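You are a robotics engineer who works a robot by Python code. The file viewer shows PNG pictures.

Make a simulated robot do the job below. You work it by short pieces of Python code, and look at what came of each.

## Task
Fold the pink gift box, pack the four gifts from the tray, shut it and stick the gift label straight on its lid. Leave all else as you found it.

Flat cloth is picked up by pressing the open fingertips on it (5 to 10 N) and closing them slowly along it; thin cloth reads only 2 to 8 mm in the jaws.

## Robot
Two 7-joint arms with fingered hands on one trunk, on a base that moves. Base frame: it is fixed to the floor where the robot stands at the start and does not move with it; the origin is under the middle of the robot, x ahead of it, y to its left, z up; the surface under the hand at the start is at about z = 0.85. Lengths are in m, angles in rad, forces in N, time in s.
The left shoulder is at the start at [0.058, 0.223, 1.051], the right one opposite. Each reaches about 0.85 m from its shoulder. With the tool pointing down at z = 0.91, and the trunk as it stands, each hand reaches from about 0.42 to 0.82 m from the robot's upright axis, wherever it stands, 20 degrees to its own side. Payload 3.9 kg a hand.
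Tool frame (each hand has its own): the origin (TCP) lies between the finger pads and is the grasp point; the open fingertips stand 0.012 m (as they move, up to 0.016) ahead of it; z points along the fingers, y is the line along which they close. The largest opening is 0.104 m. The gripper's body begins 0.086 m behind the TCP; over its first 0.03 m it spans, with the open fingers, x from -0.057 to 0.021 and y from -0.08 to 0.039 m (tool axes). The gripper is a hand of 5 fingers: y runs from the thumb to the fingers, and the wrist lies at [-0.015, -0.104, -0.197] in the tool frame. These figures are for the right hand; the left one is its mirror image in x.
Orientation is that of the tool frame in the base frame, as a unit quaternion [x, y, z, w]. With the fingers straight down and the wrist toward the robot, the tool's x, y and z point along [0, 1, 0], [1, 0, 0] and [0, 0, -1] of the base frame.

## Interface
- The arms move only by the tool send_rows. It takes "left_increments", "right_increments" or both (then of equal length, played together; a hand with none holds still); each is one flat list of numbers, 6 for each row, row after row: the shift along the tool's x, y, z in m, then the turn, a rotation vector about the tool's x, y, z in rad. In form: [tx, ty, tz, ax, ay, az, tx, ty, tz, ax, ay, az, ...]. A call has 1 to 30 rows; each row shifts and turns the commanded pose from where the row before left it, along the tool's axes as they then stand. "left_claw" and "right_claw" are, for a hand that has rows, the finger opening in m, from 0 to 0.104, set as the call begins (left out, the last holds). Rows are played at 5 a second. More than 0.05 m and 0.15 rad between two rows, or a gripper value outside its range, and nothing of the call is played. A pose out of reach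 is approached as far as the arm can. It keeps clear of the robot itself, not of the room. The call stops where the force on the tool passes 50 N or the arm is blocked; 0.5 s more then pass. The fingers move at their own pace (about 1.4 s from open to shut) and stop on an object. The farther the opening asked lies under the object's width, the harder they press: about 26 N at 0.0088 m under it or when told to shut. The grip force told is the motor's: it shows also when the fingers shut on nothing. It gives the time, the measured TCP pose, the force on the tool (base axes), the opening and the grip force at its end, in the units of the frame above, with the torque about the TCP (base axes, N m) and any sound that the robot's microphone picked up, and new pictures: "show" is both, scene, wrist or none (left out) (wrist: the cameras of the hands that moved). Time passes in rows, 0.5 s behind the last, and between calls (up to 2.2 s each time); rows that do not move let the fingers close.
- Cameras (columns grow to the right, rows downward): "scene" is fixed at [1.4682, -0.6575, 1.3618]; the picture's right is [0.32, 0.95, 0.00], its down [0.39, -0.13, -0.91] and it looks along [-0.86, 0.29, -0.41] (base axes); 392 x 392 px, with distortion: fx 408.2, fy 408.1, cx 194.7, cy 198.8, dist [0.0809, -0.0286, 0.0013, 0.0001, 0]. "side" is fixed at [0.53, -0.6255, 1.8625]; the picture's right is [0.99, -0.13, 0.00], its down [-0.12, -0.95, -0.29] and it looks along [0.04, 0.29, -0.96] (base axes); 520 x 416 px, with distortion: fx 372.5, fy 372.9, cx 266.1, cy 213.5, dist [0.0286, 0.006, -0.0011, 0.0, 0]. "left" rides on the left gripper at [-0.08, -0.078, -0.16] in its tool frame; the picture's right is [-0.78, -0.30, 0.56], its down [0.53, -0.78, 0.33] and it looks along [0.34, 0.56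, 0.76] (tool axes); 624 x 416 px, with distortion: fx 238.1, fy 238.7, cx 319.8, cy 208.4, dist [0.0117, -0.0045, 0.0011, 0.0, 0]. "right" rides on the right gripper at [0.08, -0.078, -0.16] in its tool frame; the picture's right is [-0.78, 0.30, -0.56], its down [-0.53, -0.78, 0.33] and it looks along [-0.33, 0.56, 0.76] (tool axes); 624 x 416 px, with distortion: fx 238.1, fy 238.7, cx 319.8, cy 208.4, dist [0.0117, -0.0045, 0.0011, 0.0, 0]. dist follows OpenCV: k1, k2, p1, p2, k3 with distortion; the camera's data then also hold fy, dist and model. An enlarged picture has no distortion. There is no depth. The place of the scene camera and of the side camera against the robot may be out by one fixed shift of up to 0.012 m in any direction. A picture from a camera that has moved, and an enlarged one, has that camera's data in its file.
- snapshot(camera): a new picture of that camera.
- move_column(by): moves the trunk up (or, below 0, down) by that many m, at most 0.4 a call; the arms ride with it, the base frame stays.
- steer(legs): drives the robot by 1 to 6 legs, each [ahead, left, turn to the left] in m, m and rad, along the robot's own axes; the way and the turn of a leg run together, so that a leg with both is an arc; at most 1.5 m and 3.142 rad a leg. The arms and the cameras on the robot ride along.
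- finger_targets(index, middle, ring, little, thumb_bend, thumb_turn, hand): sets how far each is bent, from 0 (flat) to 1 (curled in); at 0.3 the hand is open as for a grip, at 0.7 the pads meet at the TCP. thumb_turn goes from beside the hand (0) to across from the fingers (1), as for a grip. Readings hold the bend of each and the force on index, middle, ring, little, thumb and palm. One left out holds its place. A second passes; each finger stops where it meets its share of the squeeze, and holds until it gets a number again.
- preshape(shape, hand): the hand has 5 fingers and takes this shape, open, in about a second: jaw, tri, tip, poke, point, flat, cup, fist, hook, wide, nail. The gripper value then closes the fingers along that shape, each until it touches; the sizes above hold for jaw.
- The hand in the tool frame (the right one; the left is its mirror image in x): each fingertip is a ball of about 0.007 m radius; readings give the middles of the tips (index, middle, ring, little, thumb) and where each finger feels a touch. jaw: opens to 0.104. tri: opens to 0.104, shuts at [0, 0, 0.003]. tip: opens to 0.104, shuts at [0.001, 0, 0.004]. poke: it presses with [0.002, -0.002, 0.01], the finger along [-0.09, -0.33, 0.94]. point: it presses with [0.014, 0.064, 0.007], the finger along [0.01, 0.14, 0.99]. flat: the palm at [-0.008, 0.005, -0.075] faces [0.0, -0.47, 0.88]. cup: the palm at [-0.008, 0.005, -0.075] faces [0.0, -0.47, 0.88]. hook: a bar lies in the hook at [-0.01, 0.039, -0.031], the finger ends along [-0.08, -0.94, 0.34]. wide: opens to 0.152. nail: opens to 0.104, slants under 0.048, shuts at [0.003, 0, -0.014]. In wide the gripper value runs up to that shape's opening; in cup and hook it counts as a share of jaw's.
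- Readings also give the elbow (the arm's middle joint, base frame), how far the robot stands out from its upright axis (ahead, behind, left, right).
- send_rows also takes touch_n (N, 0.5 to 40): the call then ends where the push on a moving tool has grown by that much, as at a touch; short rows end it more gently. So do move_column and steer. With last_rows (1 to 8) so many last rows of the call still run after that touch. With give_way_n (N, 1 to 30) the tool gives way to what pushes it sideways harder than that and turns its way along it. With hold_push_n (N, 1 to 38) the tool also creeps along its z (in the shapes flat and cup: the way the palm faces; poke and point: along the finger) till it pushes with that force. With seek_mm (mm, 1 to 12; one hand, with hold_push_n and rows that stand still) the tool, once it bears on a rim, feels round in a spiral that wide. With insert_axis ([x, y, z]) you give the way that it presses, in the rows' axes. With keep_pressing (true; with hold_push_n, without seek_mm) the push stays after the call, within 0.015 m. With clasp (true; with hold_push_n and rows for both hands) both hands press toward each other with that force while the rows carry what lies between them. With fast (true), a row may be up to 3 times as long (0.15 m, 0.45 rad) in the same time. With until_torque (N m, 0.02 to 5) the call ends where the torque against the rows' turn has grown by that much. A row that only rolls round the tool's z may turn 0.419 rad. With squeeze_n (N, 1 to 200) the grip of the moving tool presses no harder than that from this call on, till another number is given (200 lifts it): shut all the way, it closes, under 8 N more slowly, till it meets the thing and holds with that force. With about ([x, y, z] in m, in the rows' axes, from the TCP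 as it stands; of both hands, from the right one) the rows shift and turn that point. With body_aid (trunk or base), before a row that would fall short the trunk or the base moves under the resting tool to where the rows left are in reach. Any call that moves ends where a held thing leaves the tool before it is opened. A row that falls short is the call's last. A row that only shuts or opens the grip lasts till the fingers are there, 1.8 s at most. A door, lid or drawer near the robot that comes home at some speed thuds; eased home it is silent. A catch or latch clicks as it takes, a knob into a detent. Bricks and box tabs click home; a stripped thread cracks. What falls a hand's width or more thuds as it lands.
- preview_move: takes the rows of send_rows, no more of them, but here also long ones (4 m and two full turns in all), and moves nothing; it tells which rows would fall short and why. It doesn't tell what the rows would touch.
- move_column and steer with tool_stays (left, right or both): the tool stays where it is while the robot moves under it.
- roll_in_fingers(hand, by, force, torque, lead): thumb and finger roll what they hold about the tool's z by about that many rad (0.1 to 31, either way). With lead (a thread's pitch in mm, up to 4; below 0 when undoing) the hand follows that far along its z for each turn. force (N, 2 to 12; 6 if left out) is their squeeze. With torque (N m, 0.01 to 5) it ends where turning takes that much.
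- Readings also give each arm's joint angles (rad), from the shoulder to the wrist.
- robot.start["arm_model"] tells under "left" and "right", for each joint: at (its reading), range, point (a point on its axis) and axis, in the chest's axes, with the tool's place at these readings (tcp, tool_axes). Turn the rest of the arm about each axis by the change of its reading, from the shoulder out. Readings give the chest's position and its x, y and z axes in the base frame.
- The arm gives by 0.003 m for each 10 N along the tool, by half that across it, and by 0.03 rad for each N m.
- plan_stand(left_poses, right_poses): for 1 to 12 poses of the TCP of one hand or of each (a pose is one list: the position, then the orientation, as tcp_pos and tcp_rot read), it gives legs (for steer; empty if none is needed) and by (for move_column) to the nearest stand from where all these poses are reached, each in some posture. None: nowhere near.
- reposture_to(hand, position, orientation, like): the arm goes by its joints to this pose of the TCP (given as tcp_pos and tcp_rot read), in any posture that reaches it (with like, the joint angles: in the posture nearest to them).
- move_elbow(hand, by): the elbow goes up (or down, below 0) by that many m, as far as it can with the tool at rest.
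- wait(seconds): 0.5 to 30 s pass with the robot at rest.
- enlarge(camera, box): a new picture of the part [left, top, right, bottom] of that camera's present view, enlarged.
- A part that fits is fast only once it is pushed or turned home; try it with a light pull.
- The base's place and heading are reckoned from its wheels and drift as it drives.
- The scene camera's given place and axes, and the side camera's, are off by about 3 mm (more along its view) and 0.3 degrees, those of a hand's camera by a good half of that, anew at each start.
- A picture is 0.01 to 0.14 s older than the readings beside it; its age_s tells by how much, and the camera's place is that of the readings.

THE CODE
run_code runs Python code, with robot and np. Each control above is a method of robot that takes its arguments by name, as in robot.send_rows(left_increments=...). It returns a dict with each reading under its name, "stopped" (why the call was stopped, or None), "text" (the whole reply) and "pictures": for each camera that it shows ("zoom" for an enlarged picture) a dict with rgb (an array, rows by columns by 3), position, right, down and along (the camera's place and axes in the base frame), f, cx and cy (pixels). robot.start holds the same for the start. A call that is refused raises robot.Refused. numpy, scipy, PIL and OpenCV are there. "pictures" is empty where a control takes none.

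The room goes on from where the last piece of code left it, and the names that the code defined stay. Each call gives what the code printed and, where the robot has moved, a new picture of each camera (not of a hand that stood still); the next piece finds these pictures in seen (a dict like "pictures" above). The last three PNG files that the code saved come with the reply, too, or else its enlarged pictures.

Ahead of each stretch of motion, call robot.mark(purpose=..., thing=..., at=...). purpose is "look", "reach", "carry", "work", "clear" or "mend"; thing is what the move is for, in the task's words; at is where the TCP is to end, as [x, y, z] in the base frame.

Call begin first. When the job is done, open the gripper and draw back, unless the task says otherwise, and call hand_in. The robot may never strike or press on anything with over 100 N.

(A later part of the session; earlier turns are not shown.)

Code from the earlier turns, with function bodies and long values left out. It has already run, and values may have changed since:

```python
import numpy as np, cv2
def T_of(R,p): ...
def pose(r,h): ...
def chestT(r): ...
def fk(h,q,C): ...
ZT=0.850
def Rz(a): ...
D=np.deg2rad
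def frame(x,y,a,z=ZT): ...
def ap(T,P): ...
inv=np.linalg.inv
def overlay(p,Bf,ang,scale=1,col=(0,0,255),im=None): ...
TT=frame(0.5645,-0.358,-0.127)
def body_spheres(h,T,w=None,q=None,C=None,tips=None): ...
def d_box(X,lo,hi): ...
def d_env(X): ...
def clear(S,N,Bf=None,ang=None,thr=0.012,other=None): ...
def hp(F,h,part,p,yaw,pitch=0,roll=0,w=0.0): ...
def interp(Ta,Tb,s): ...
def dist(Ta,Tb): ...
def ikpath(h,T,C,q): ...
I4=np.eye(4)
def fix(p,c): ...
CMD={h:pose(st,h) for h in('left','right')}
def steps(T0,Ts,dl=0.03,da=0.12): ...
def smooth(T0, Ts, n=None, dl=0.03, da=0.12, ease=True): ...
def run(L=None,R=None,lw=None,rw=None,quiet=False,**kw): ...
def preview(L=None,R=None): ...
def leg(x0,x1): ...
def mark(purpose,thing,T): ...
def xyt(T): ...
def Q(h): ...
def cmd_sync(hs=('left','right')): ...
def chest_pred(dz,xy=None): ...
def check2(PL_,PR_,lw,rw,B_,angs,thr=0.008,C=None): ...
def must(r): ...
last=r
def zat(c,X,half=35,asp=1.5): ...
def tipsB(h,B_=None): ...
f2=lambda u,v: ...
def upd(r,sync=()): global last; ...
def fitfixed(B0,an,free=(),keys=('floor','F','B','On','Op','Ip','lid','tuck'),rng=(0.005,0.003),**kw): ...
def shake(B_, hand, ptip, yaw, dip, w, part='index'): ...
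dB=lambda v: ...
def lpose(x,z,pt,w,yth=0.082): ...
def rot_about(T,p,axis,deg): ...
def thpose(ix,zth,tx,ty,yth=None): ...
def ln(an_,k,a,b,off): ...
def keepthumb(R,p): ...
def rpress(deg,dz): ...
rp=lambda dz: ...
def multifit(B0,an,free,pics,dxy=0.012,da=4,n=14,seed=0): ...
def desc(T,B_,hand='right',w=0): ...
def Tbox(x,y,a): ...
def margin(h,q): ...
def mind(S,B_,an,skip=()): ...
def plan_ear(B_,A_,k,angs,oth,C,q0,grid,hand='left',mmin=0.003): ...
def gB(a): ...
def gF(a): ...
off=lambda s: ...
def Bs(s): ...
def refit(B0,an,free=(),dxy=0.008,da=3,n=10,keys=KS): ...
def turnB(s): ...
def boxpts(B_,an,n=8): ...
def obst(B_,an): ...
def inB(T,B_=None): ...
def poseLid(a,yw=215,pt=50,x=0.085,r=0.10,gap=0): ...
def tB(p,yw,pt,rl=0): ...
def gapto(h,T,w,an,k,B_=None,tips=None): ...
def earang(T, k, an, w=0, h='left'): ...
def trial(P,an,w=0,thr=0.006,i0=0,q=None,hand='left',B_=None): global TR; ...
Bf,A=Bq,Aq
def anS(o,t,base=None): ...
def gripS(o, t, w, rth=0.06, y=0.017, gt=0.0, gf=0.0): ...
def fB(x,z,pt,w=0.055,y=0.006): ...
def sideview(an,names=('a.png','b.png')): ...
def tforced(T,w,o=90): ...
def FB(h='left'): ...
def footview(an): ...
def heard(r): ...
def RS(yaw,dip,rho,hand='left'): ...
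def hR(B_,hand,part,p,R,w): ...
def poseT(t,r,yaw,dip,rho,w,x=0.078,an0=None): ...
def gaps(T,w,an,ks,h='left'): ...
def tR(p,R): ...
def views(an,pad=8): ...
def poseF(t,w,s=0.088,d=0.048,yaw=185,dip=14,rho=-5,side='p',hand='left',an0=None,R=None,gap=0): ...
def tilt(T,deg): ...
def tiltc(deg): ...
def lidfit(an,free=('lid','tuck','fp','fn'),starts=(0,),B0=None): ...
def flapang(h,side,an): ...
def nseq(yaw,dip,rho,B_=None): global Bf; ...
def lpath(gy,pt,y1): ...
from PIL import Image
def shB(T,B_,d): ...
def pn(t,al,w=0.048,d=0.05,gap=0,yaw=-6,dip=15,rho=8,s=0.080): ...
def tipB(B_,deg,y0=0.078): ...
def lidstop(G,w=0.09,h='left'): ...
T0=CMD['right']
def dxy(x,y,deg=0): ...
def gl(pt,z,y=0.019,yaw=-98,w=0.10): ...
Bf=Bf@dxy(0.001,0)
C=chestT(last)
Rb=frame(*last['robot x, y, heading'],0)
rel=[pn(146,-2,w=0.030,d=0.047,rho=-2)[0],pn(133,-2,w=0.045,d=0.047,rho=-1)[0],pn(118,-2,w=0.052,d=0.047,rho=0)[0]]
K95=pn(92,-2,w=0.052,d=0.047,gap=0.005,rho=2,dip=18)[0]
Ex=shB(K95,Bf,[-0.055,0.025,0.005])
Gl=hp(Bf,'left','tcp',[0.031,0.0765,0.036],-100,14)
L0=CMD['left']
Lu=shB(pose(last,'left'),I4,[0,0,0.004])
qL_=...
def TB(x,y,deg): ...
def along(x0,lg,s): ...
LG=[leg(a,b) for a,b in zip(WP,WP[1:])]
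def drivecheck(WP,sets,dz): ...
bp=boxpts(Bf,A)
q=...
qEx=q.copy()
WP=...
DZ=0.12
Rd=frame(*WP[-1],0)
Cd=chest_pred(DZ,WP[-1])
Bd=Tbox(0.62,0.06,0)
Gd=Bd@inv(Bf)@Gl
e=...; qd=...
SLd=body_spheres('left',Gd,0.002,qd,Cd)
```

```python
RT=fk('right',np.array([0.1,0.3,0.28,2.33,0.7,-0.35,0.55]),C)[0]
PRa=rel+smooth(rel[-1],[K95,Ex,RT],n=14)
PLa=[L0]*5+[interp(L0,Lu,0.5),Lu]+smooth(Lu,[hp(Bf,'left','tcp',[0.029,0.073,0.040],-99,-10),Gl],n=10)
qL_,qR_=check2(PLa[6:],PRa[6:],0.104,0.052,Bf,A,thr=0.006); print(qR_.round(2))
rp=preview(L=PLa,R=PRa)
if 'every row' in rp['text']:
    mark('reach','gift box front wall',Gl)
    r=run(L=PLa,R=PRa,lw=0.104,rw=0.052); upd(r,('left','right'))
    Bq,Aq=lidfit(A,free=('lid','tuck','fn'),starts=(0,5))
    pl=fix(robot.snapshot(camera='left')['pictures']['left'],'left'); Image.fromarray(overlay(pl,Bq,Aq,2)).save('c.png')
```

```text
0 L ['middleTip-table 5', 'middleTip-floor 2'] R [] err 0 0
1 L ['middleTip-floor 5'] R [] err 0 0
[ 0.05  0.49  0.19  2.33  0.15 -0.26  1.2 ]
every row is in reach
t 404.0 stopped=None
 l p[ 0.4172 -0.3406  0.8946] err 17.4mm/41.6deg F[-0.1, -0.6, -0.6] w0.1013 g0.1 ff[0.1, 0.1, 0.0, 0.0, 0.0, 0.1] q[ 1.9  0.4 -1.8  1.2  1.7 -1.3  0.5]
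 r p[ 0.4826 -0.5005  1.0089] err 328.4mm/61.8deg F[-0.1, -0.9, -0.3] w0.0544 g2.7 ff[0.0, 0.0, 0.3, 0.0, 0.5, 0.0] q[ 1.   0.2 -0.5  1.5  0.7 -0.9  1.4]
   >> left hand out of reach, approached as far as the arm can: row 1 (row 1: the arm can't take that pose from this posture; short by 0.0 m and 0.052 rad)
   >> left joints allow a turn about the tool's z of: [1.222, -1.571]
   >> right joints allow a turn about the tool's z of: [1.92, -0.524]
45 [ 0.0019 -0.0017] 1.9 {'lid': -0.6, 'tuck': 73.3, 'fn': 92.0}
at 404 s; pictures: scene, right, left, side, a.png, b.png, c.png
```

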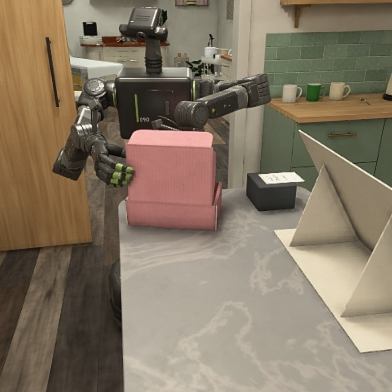

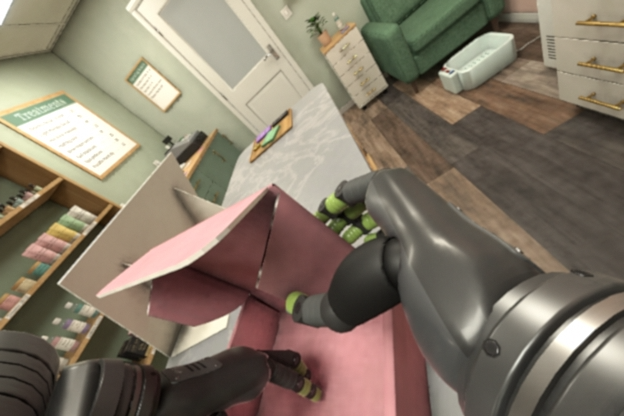

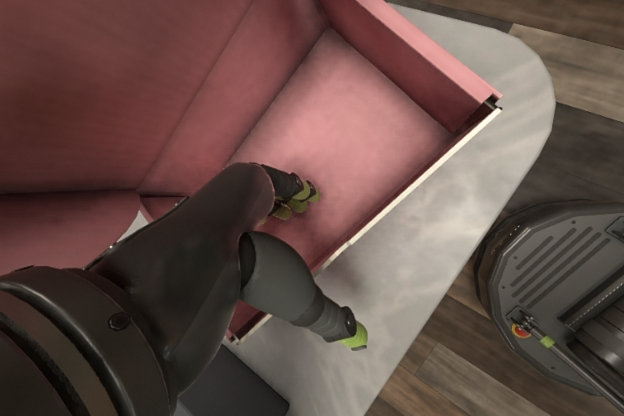

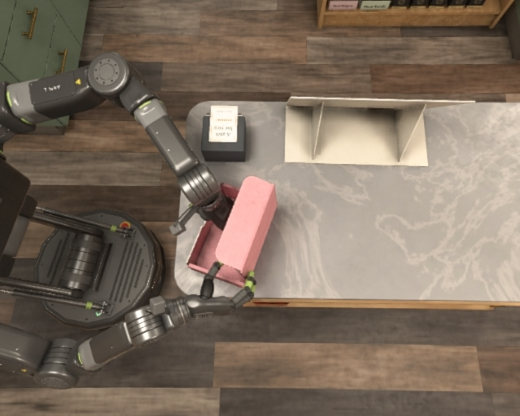

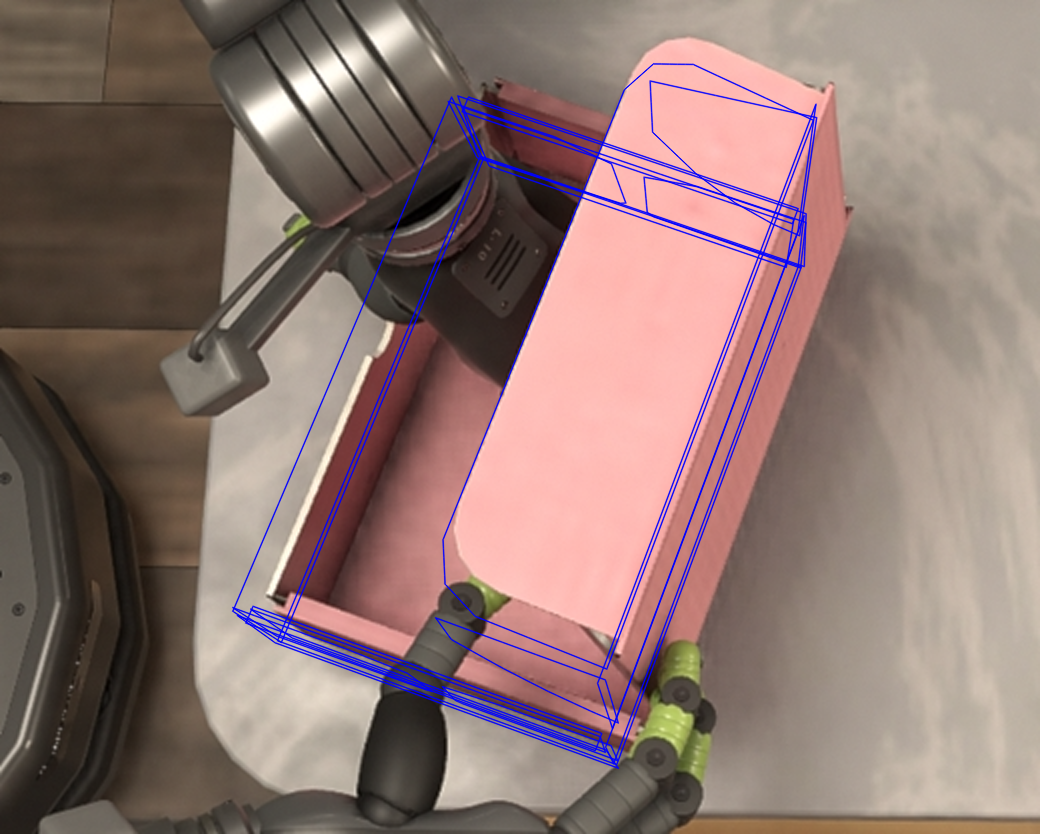

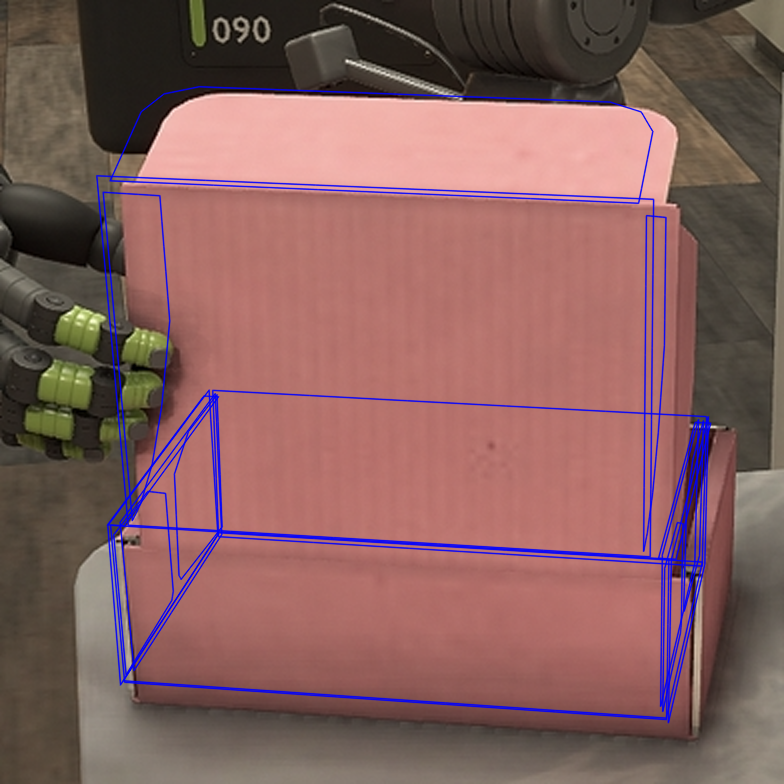

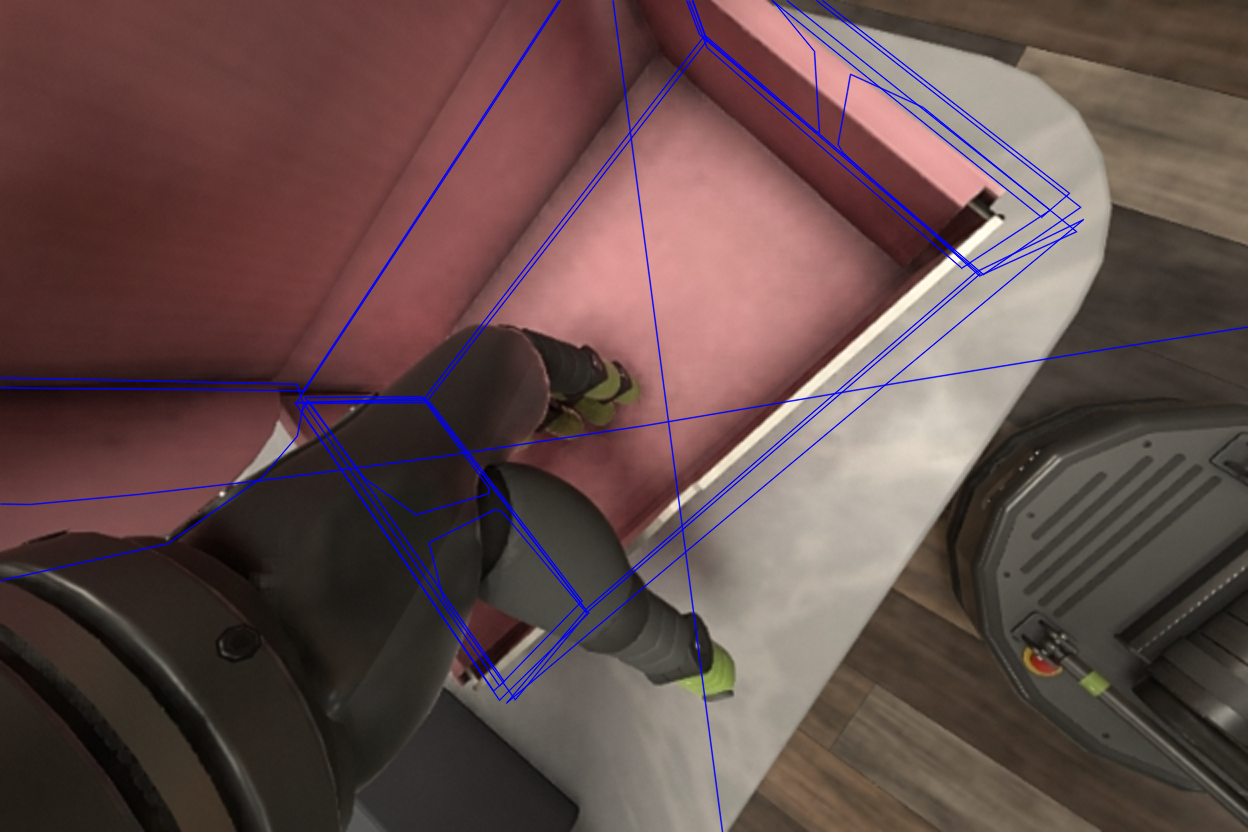

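```python
cmd_sync()
Bg=Bf@dxy(0.008,-0.017,0)
Bq,Aq=refit(Bg,dict(A,lid=6,fn=120),free=('lid','tuck','fn'),dxy=0.005,da=2,n=8)
pr=fix(robot.snapshot(camera='right')['pictures']['right'],'right'); Image.fromarray(overlay(pr,Bq,Aq,2)).save('c.png')
print(tipsB('right',Bq).round(4),tipsB('left',Bq).round(4))
```

```text
left cmd-meas [ -3.4   3.4 -17.3]
right cmd-meas [-0.4 -0.3 -0.6]
fit [ 0.4766 -0.3907  0.85  ] zyx [62.7 -0.   0. ] {'lid': 4.5, 'tuck': 68.0, 'fn': 82.5} n [37, 42] med 0.48 pts 
T -0.0832 -0.0433 70.1
[[-0.094  -0.0878  0.1626]
 [-0.0983 -0.0881  0.1454]
 [-0.1069 -0.0876  0.1303]
 [-0.1222 -0.0866  0.1193]
 [-0.0867 -0.0192  0.1596]] [[0.0035 0.0275 0.0147]
 [0.0203 0.0241 0.0143]
 [0.0364 0.0188 0.0183]
 [0.0487 0.0113 0.0357]
 [0.0265 0.1296 0.0705]]
at 404 s; pictures: scene, side, a.png, b.png, c.png
```

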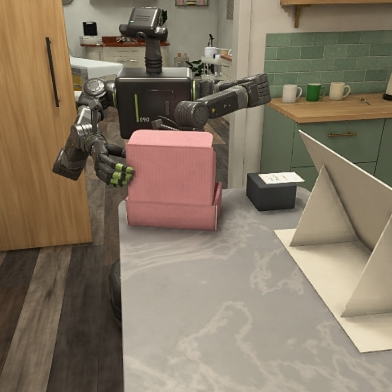

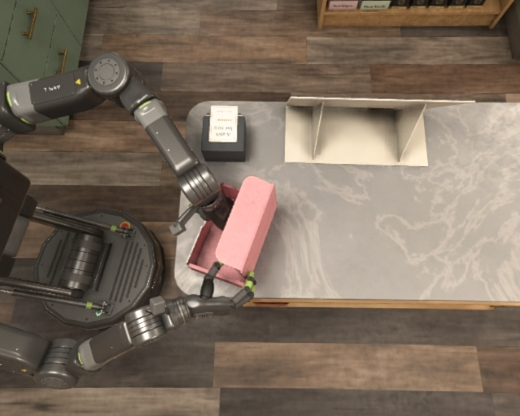

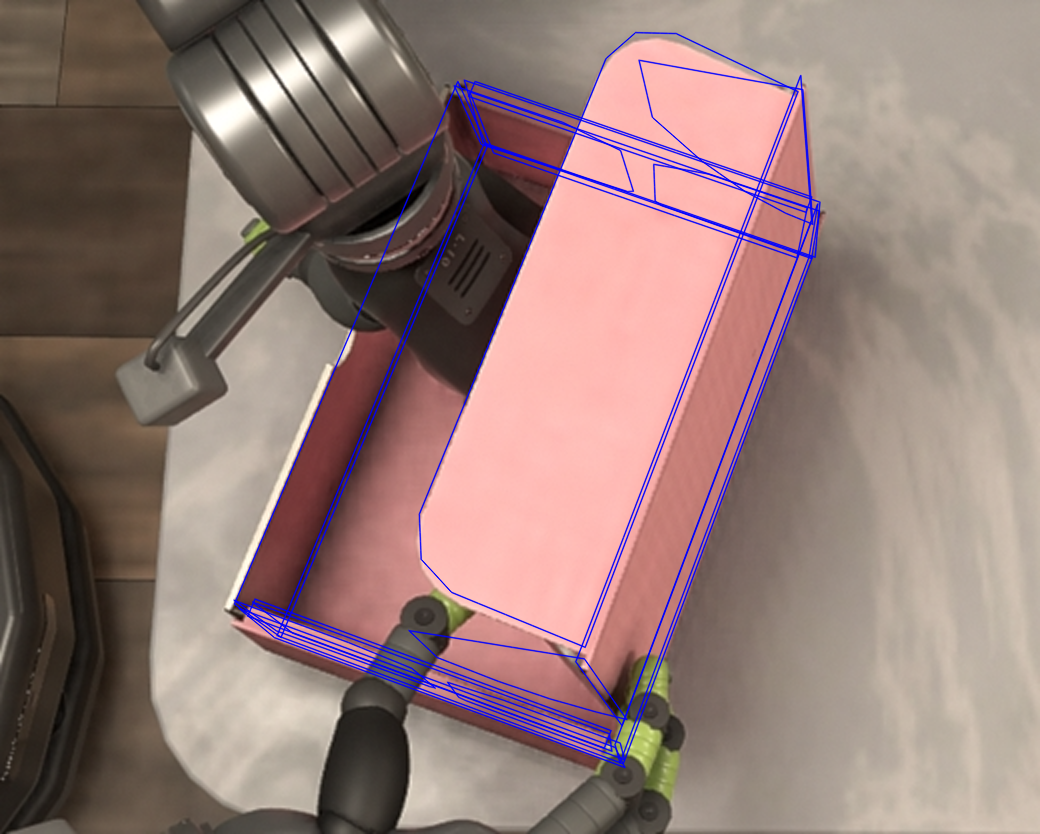

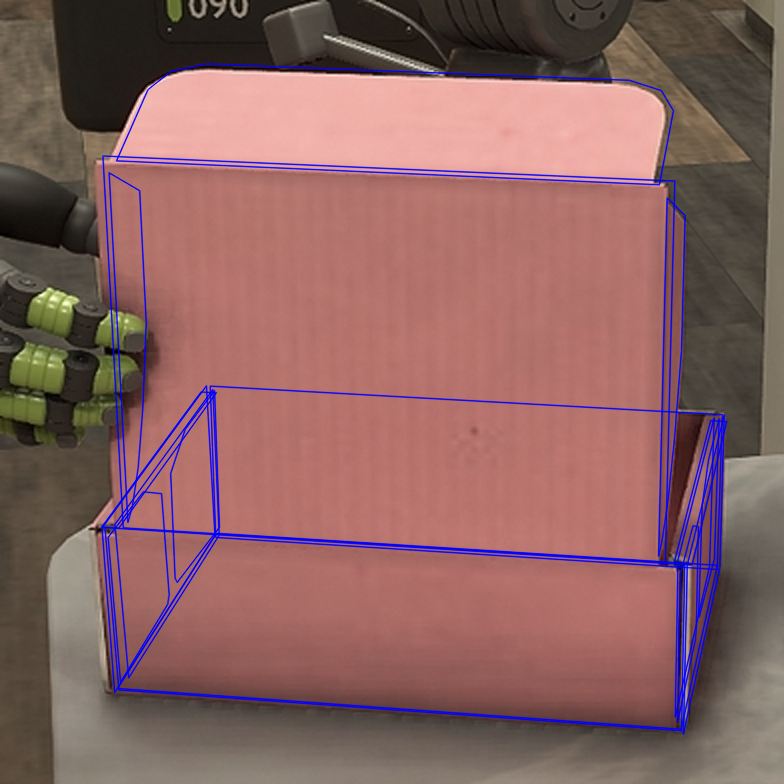

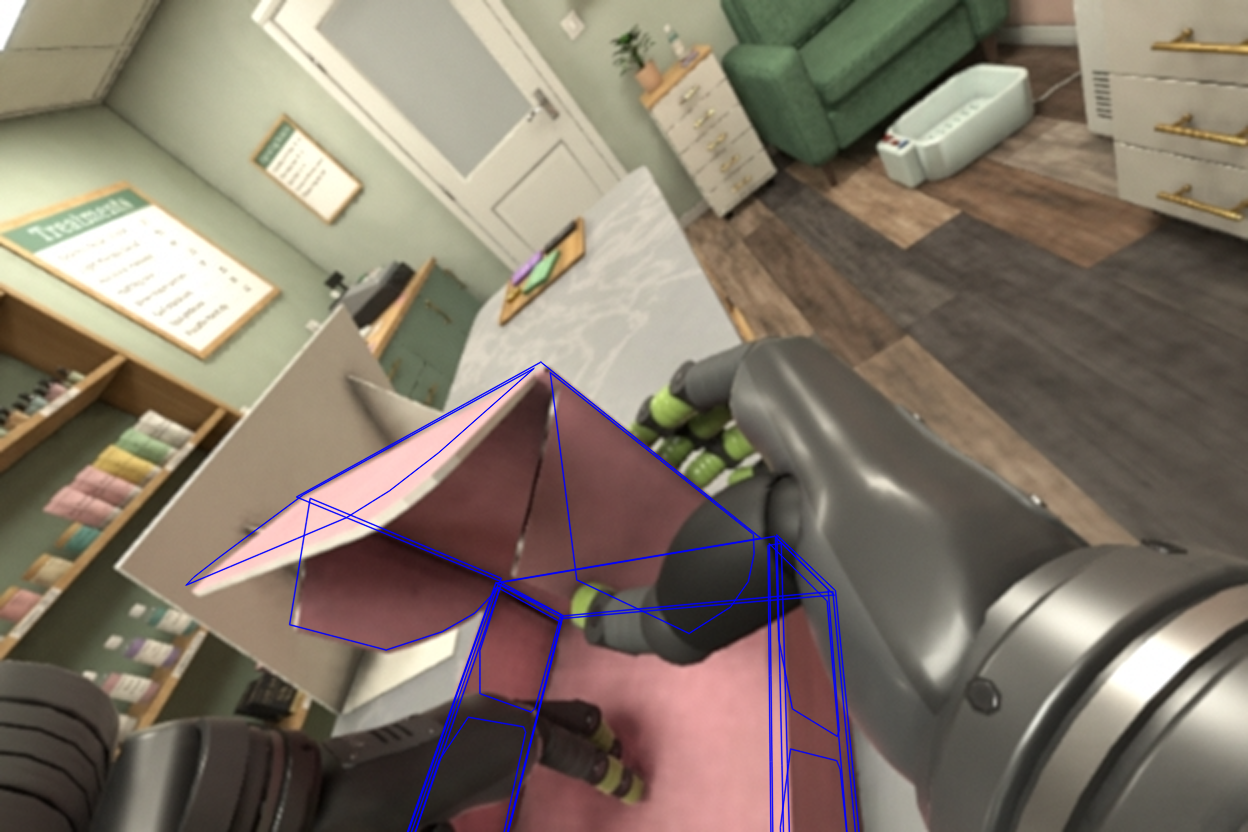

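```python
print(last['text'])
r0=robot.preview_move(left_increments=[0]*6); print(r0['text'])
print(ap(pose(last,'left'),last['left_fingertips']).round(4))
r0=robot.preview_move(left_increments=[0,0,-0.02,0,0,0]); print(r0['text'])
```

```text
t: 404.0
left_tcp_pos: [0.4172, -0.3406, 0.8946]
left_tcp_rot: [0.869, 0.434, -0.103, -0.215]
left_contact_force: [-0.1, -0.6, -0.6]
left_wrist_torque: [-0.02, 0.0, 0.01]
left_grip_width: 0.1013
left_grasp_force: 0.1
left_shape: jaw
left_bend: [0.3, 0.3, 0.3, 0.31, 0.3, 0.97]
left_finger forces: [0.1, 0.1, 0.0, 0.0, 0.0, 0.1]
left_fingertips: [[-0.0057, 0.058, 0.0034], [0.0115, 0.0587, 0.0036], [0.0283, 0.0591, -0.001], [0.0418, 0.0559, -0.0188], [0.0002, -0.0604, 0.0023]]
left_joint angles: [1.92, 0.419, -1.831, 1.243, 1.737, -1.332, 0.457]
left_elbow: [0.2659, -0.0734, 1.1463]
left hand out of reach, approached as far as the arm can: row 1 (row 1: the arm can't take that pose from this posture; short by 0.0 m and 0.052 rad)
right_tcp_pos: [0.4826, -0.5005, 1.0089]
right_tcp_rot: [0.713, 0.351, 0.532, -0.292]
right_contact_force: [-0.1, -0.9, -0.3]
right_wrist_torque: [-0.01, 0.02, 0.03]
right_grip_width: 0.0544
right_grasp_force: 2.7
right_shape: jaw
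right_bend: [0.5, 0.5, 0.5, 0.5, 0.48, 1.0]
right_finger forces: [0.0, 0.0, 0.3, 0.0, 0.5, 0.0]
right_fingertips: [[0.0063, 0.0314, 0.0039], [-0.0113, 0.0331, 0.0044], [-0.0281, 0.0345, 0.0001], [-0.0427, 0.0362, -0.0118], [-0.0002, -0.0373, 0.0028]]
right_touch: [-, -, [-0.0284, 0.0279, 0.0003], -, [0.0022, -0.0349, 0.0099]]
right_joint angles: [0.997, 0.227, -0.473, 1.536, 0.67, -0.867, 1.412]
right_elbow: [0.0373, -0.6542, 0.8854]
left joints allow a turn about the tool's z of: [1.222, -1.571]
right joints allow a turn about the tool's z of: [1.92, -0.524]
trunk travel left (down, up): [-0.202, 0.189]
robot x, y, heading: [-0.1685, -0.2923, -0.308]
stands out: [0.739, 0.413, 0.415, 0.359]
chest position: [-0.1594, -0.2906, 1.0867]
chest axes: [[0.9453, -0.2987, -0.1312], [0.3013, 0.9535, -0.0001], [0.1251, -0.0394, 0.9914]]
every row is in reach
left fingertips at the last pose, as now bent (base frame): [[0.451, -0.372, 0.848], [0.461, -0.358, 0.847], [0.472, -0.346, 0.85], [0.486, -0.339, 0.869], [0.37, -0.304, 0.903]]
[[ 0.4537 -0.375   0.8647]
 [ 0.4645 -0.3616  0.8643]
 [ 0.4766 -0.3497  0.8683]
 [ 0.4889 -0.3423  0.8857]
 [ 0.3736 -0.3077  0.9205]]
every row is in reach
left fingertips at the last pose, as now bent (base frame): [[0.458, -0.378, 0.865], [0.468, -0.364, 0.865], [0.48, -0.352, 0.868], [0.493, -0.344, 0.887], [0.378, -0.31, 0.921]]
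at 404 s; pictures: scene, side
```

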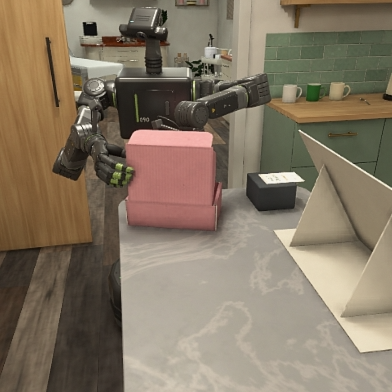

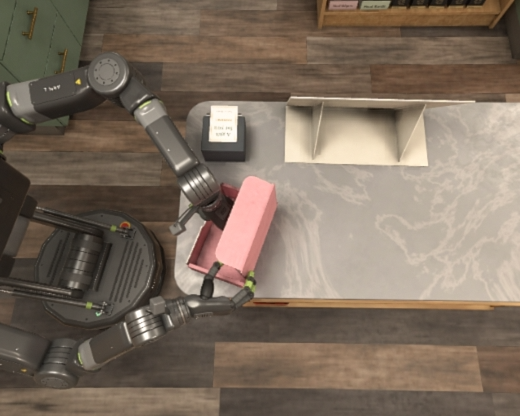

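```python
def cmd_sync(hs=('left','right'),quiet=False):
    for h in hs:
        k=h+' fingertips at the last pose, as now bent (base frame)'
        f=lambda v: np.array(robot.preview_move(**{h+'_increments':list(v)+[0,0,0]})[k])
        P=f([0,0,0]); M=np.array([(f(np.eye(3)[i]*2)-P).mean(0)/2 for i in range(3)]).T
        U,S_,Vt=np.linalg.svd(M); R=U@Vt; Tm=pose(last,h)
        assert abs(S_-1).max()<0.01,S_
        CMD[h]=T_of(R,(P-np.array(last[h+'_fingertips'])@R.T).mean(0))
        if not quiet: print(h,'cmd-meas',((CMD[h][:3,3]-Tm[:3,3])*1000).round(1),round(np.rad2deg(dist(CMD[h],Tm)[1]),2),'deg')
cmd_sync()
Bf=Bq@dxy(-0.002,0); A.update(lid=4.5,tuck=66,fn=92)
C=chestT(last)
T0=CMD['right']
rel=[shB(T0,Bf,[-0.012,-0.002,0]),shB(T0,Bf,[-0.028,-0.002,0])]
Ex=shB(T0,Bf,[-0.075,0.008,0.004])
PRa=rel+smooth(rel[-1],[Ex,RT],n=13)
Gl=hp(Bf,'left','tcp',[0.031,0.0765,0.036],-100,14)
Lu=shB(pose(last,'left'),I4,[0,0,0.002])
PLa=[Lu]+smooth(Lu,[hp(Bf,'left','tcp',[0.024,0.075,0.042],-99,-10),Gl],n=12); PLa+=[PLa[-1]]*(len(PRa)-len(PLa))
qL_,qR_=check2(PLa,PRa,0.104,0.054,Bf,lambda i:dict(A,fn=[105,95,92][min(i,2)]),thr=0.006); rp=preview(L=PLa,R=PRa)
```

```text
Traceback (most recent call last):
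  File "code255", line 10, in <module>
    cmd_sync()
    ~~~~~~~~^^
  File "code255", line 5, in cmd_sync
    P=f([0,0,0]); M=np.array([(f(np.eye(3)[i]*2)-P).mean(0)/2 for i in range(3)]).T
                               ~^^^^^^^^^^^^^^^^
  File "code255", line 4, in <lambda>
    f=lambda v: np.array(robot.preview_move(**{h+'_increments':list(v)+[0,0,0]})[k])
                         ~~~~~~~~~~~~~~~~~~^^^^^^^^^^^^^^^^^^^^^^^^^^^^^^^^^^^^^
Refused: 2.0 is not a number from -1.5 to 1.5
at 404 s; pictures: scene, side
```

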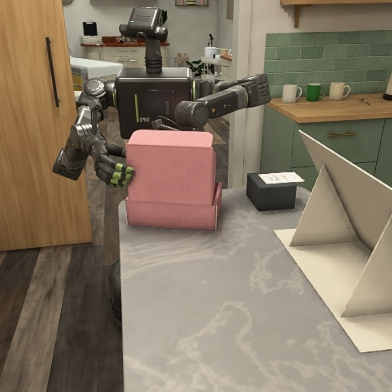

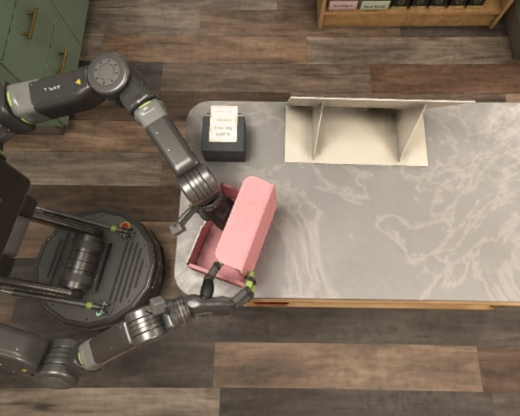

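```python
def cmd_sync(hs=('left','right'),quiet=False):
    for h in hs:
        k=h+' fingertips at the last pose, as now bent (base frame)'
        f=lambda v: np.array(robot.preview_move(**{h+'_increments':[float(x) for x in v]+[0,0,0]})[k])
        P=f([0,0,0]); M=np.array([(f(np.eye(3)[i]*0.4)-P).mean(0)/0.4 for i in range(2)]).T; M=np.c_[M,np.cross(M[:,0],M[:,1])]
        U,S_,Vt=np.linalg.svd(M); R=U@Vt; Tm=pose(last,h)
        assert abs(S_-1).max()<0.01,S_
        CMD[h]=T_of(R,(P-np.array(last[h+'_fingertips'])@R.T).mean(0))
        if not quiet: print(h,'cmd-meas',((CMD[h][:3,3]-Tm[:3,3])*1000).round(1),round(np.rad2deg(dist(CMD[h],Tm)[1]),2),'deg')
cmd_sync()
Bf=Bq@dxy(-0.002,0); A.update(lid=4.5,tuck=66,fn=92)
C=chestT(last)
T0=CMD['right']
rel=[shB(T0,Bf,[-0.012,-0.002,0]),shB(T0,Bf,[-0.028,-0.002,0])]
Ex=shB(T0,Bf,[-0.075,0.008,0.004])
PRa=rel+smooth(rel[-1],[Ex,RT],n=13)
Gl=hp(Bf,'left','tcp',[0.031,0.0765,0.036],-100,14)
Lu=shB(pose(last,'left'),I4,[0,0,0.002])
PLa=[Lu]+smooth(Lu,[hp(Bf,'left','tcp',[0.024,0.075,0.042],-99,-10),Gl],n=12); PLa+=[PLa[-1]]*(len(PRa)-len(PLa))
qL_,qR_=check2(PLa,PRa,0.104,0.054,Bf,lambda i:dict(A,fn=[105,95,92][min(i,2)]),thr=0.006); rp=preview(L=PLa,R=PRa)
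```

```text
left cmd-meas [ -3.4   3.5 -17.4] 0.12 deg
right cmd-meas [-0.5 -0.4 -0.7] 0.36 deg
0 L ['middleTip-floor 6'] R ['thumbTip-fn -5'] err 0 0
1 L [] R ['thumbTip-fn 2'] err 0 0
every row is in reach
at 404 s; pictures: scene, side
```

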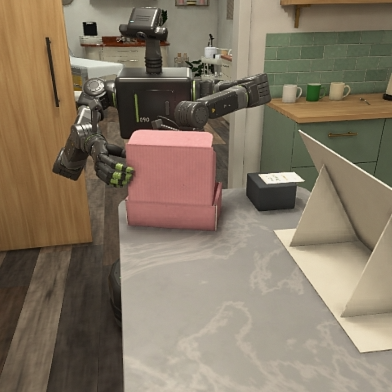

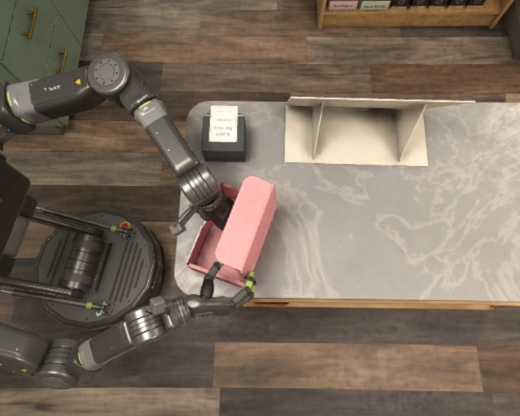

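```python
mark('reach','gift box front wall',Gl)
r=run(L=PLa,R=PRa); cmd_sync()
print(inB(pose(last,'left')))
Bq,Aq=lidfit(A,free=('lid','tuck','fn'),starts=(0,5))
pl=fix(robot.snapshot(camera='left')['pictures']['left'],'left'); Image.fromarray(overlay(pl,Bq,Aq,2)).save('c.png')
```

```text
t 405.1 stopped=stopped in row 4 (right hand): the held thing left the tool; the commanded pose is now the measured one
 l p[ 0.4175 -0.3407  0.8943] err 14.4mm/40.2deg F[0.6, -0.3, -0.1] w0.1013 g0.1 ff[0.0, 0.0, 0.0, 0.0, 0.0, 0.1] q[ 1.9  0.4 -1.8  1.3  1.7 -1.3  0.5]
 r p[ 0.475  -0.5229  1.0085] err 309.8mm/61.8deg F[-0.2, 0.3, 0.6] w0.0513 g0.1 ff[0.0, 0.0, 0.1, 0.0, 0.3, 0.1] q[ 1.   0.3 -0.4  1.6  0.7 -0.9  1.4]
   >> left joints allow a turn about the tool's z of: [1.222, -1.745]
   >> right joints allow a turn about the tool's z of: [2.094, -0.524]
   >> stopped in row 4 (right hand): the held thing left the tool; the commanded pose is now the measured one
left cmd-meas [-0.3  0.4  1.2] 0.34 deg
right cmd-meas [-2.   0.4  0.6] 0.15 deg
([0.0193, 0.0754, 0.0443], 'yaw -100', 'pitch -26')
78 [ 0.0002 -0.0002] -0.1 {'lid': 4.7, 'tuck': 68.0, 'fn': 97.9}
at 405 s; pictures: scene, right, side, a.png, b.png, c.png
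```

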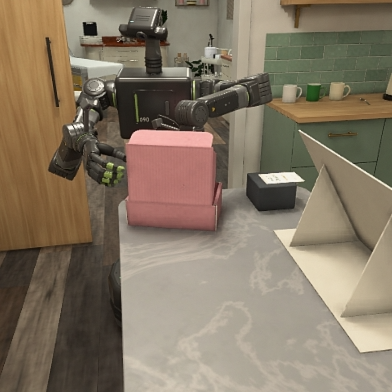

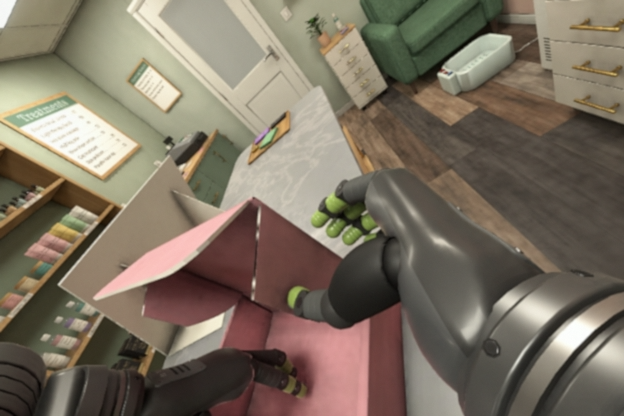

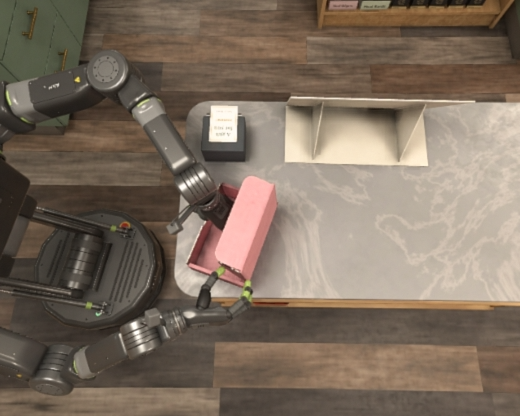

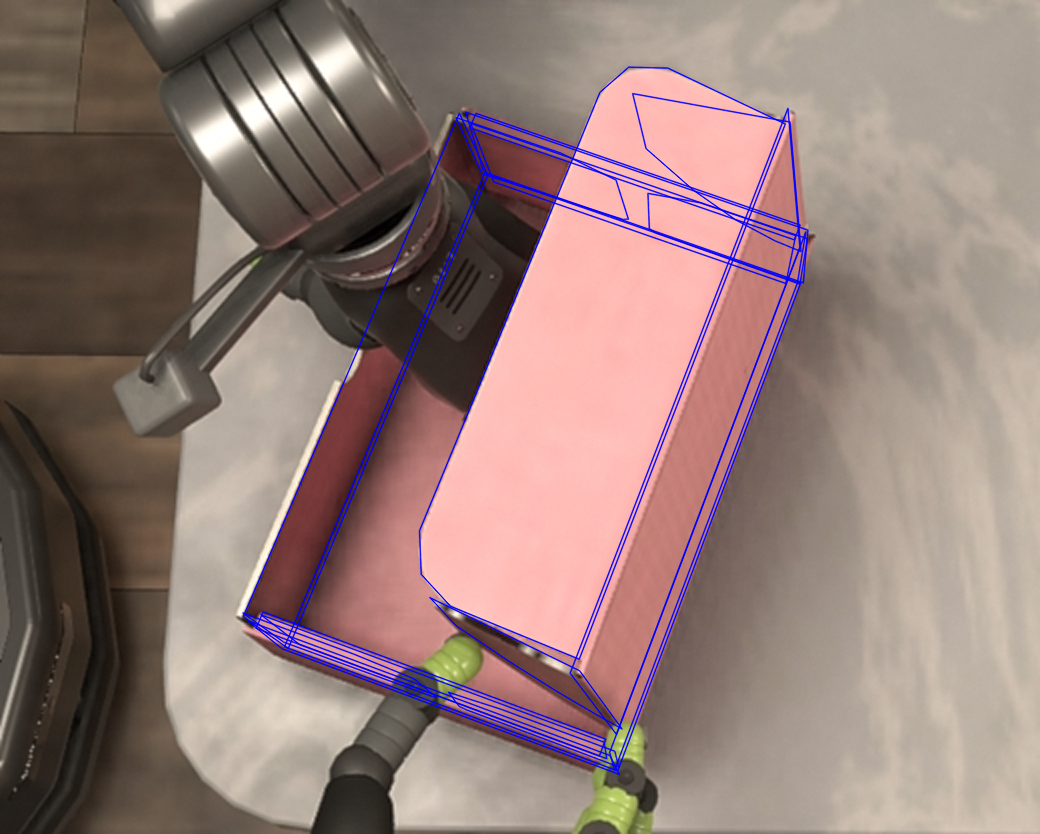

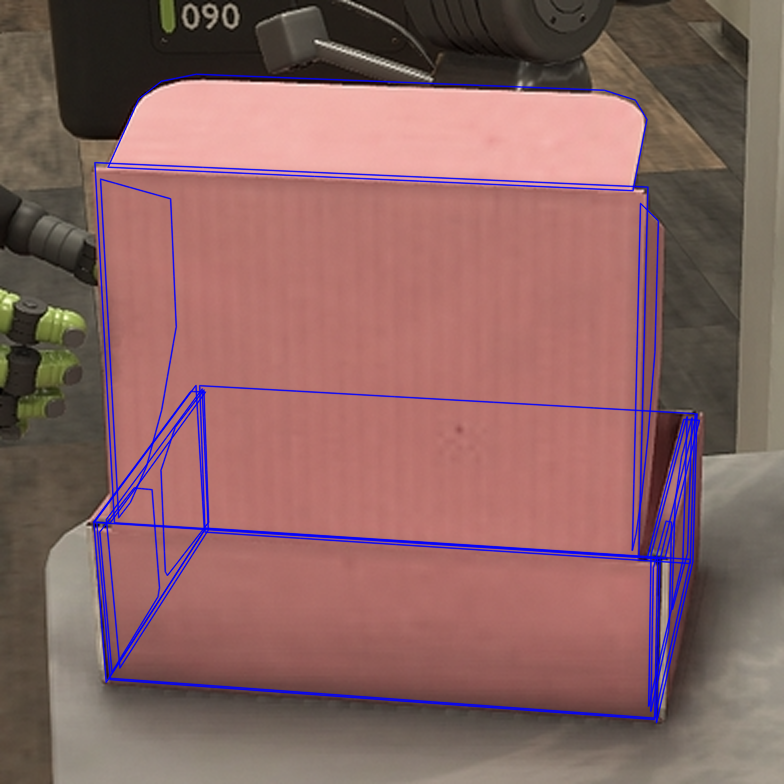

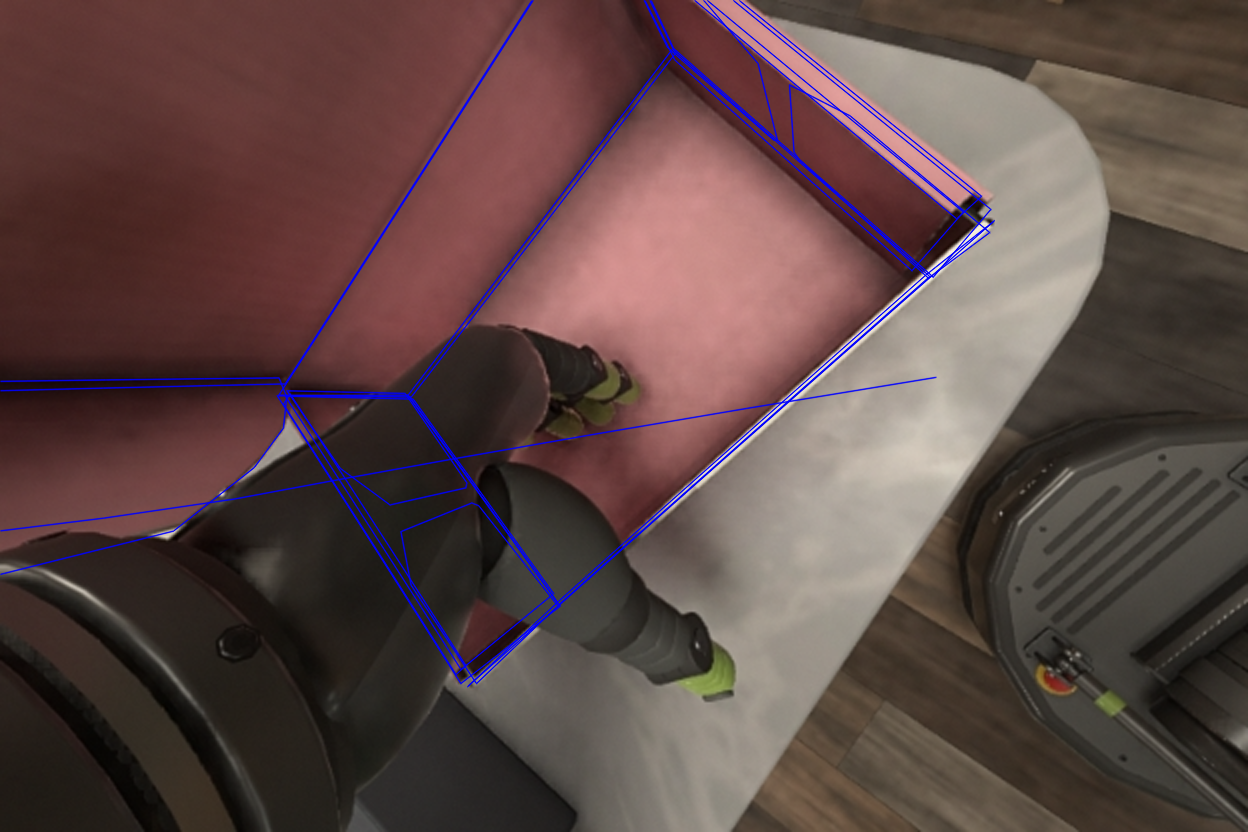

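```python
PRa=smooth(CMD['right'],[Ex,RT],n=13)
PLa=smooth(CMD['left'],[hp(Bf,'left','tcp',[0.024,0.075,0.042],-99,-10),Gl],n=10); PLa+=[PLa[-1]]*(len(PRa)-len(PLa))
qL_,qR_=check2(PLa,PRa,0.104,0.058,Bf,A,thr=0.004)
r=run(L=PLa,R=PRa,rw=0.058); cmd_sync()
print(inB(pose(last,'left')))
Bq,Aq=lidfit(A,free=('lid','tuck','fn'),starts=(0,))
pl=fix(robot.snapshot(camera='left')['pictures']['left'],'left'); Image.fromarray(overlay(pl,Bq,Aq,2)).save('c.png')
```

```text
t 408.2 stopped=None
 l p[ 0.422  -0.3294  0.8857] err 0.5mm/0.2deg F[0.4, 0.5, -0.1] w0.1013 g0.0 ff[0.0, 0.0, 0.1, 0.0, 0.0, 0.0] q[ 1.9  0.8 -1.9  1.9  0.8 -0.8  1.1]
 r p[ 0.2142 -0.687   1.0472] err 0.9mm/0.2deg F[0.1, -0.5, -0.2] w0.0574 g0.0 ff[0.0, 0.0, 0.0, 0.0, 0.0, 0.0] q[ 0.   0.5  0.2  2.3  0.1 -0.3  1.2]
   >> left joints allow a turn about the tool's z of: [0.349, -2.269]
   >> right joints allow a turn about the tool's z of: [0.524, -4.712]
left cmd-meas [-0.1 -0.2  0.8] 0.18 deg
right cmd-meas [ 1.5  0.2 -0.2] 0.13 deg
([0.0314, 0.0766, 0.0357], 'yaw -100', 'pitch 14')
75 [0. 0.] -0.0 {'lid': 4.7, 'tuck': 68.2, 'fn': 97.0}
at 408 s; pictures: scene, right, left, side, a.png, b.png, c.png
```

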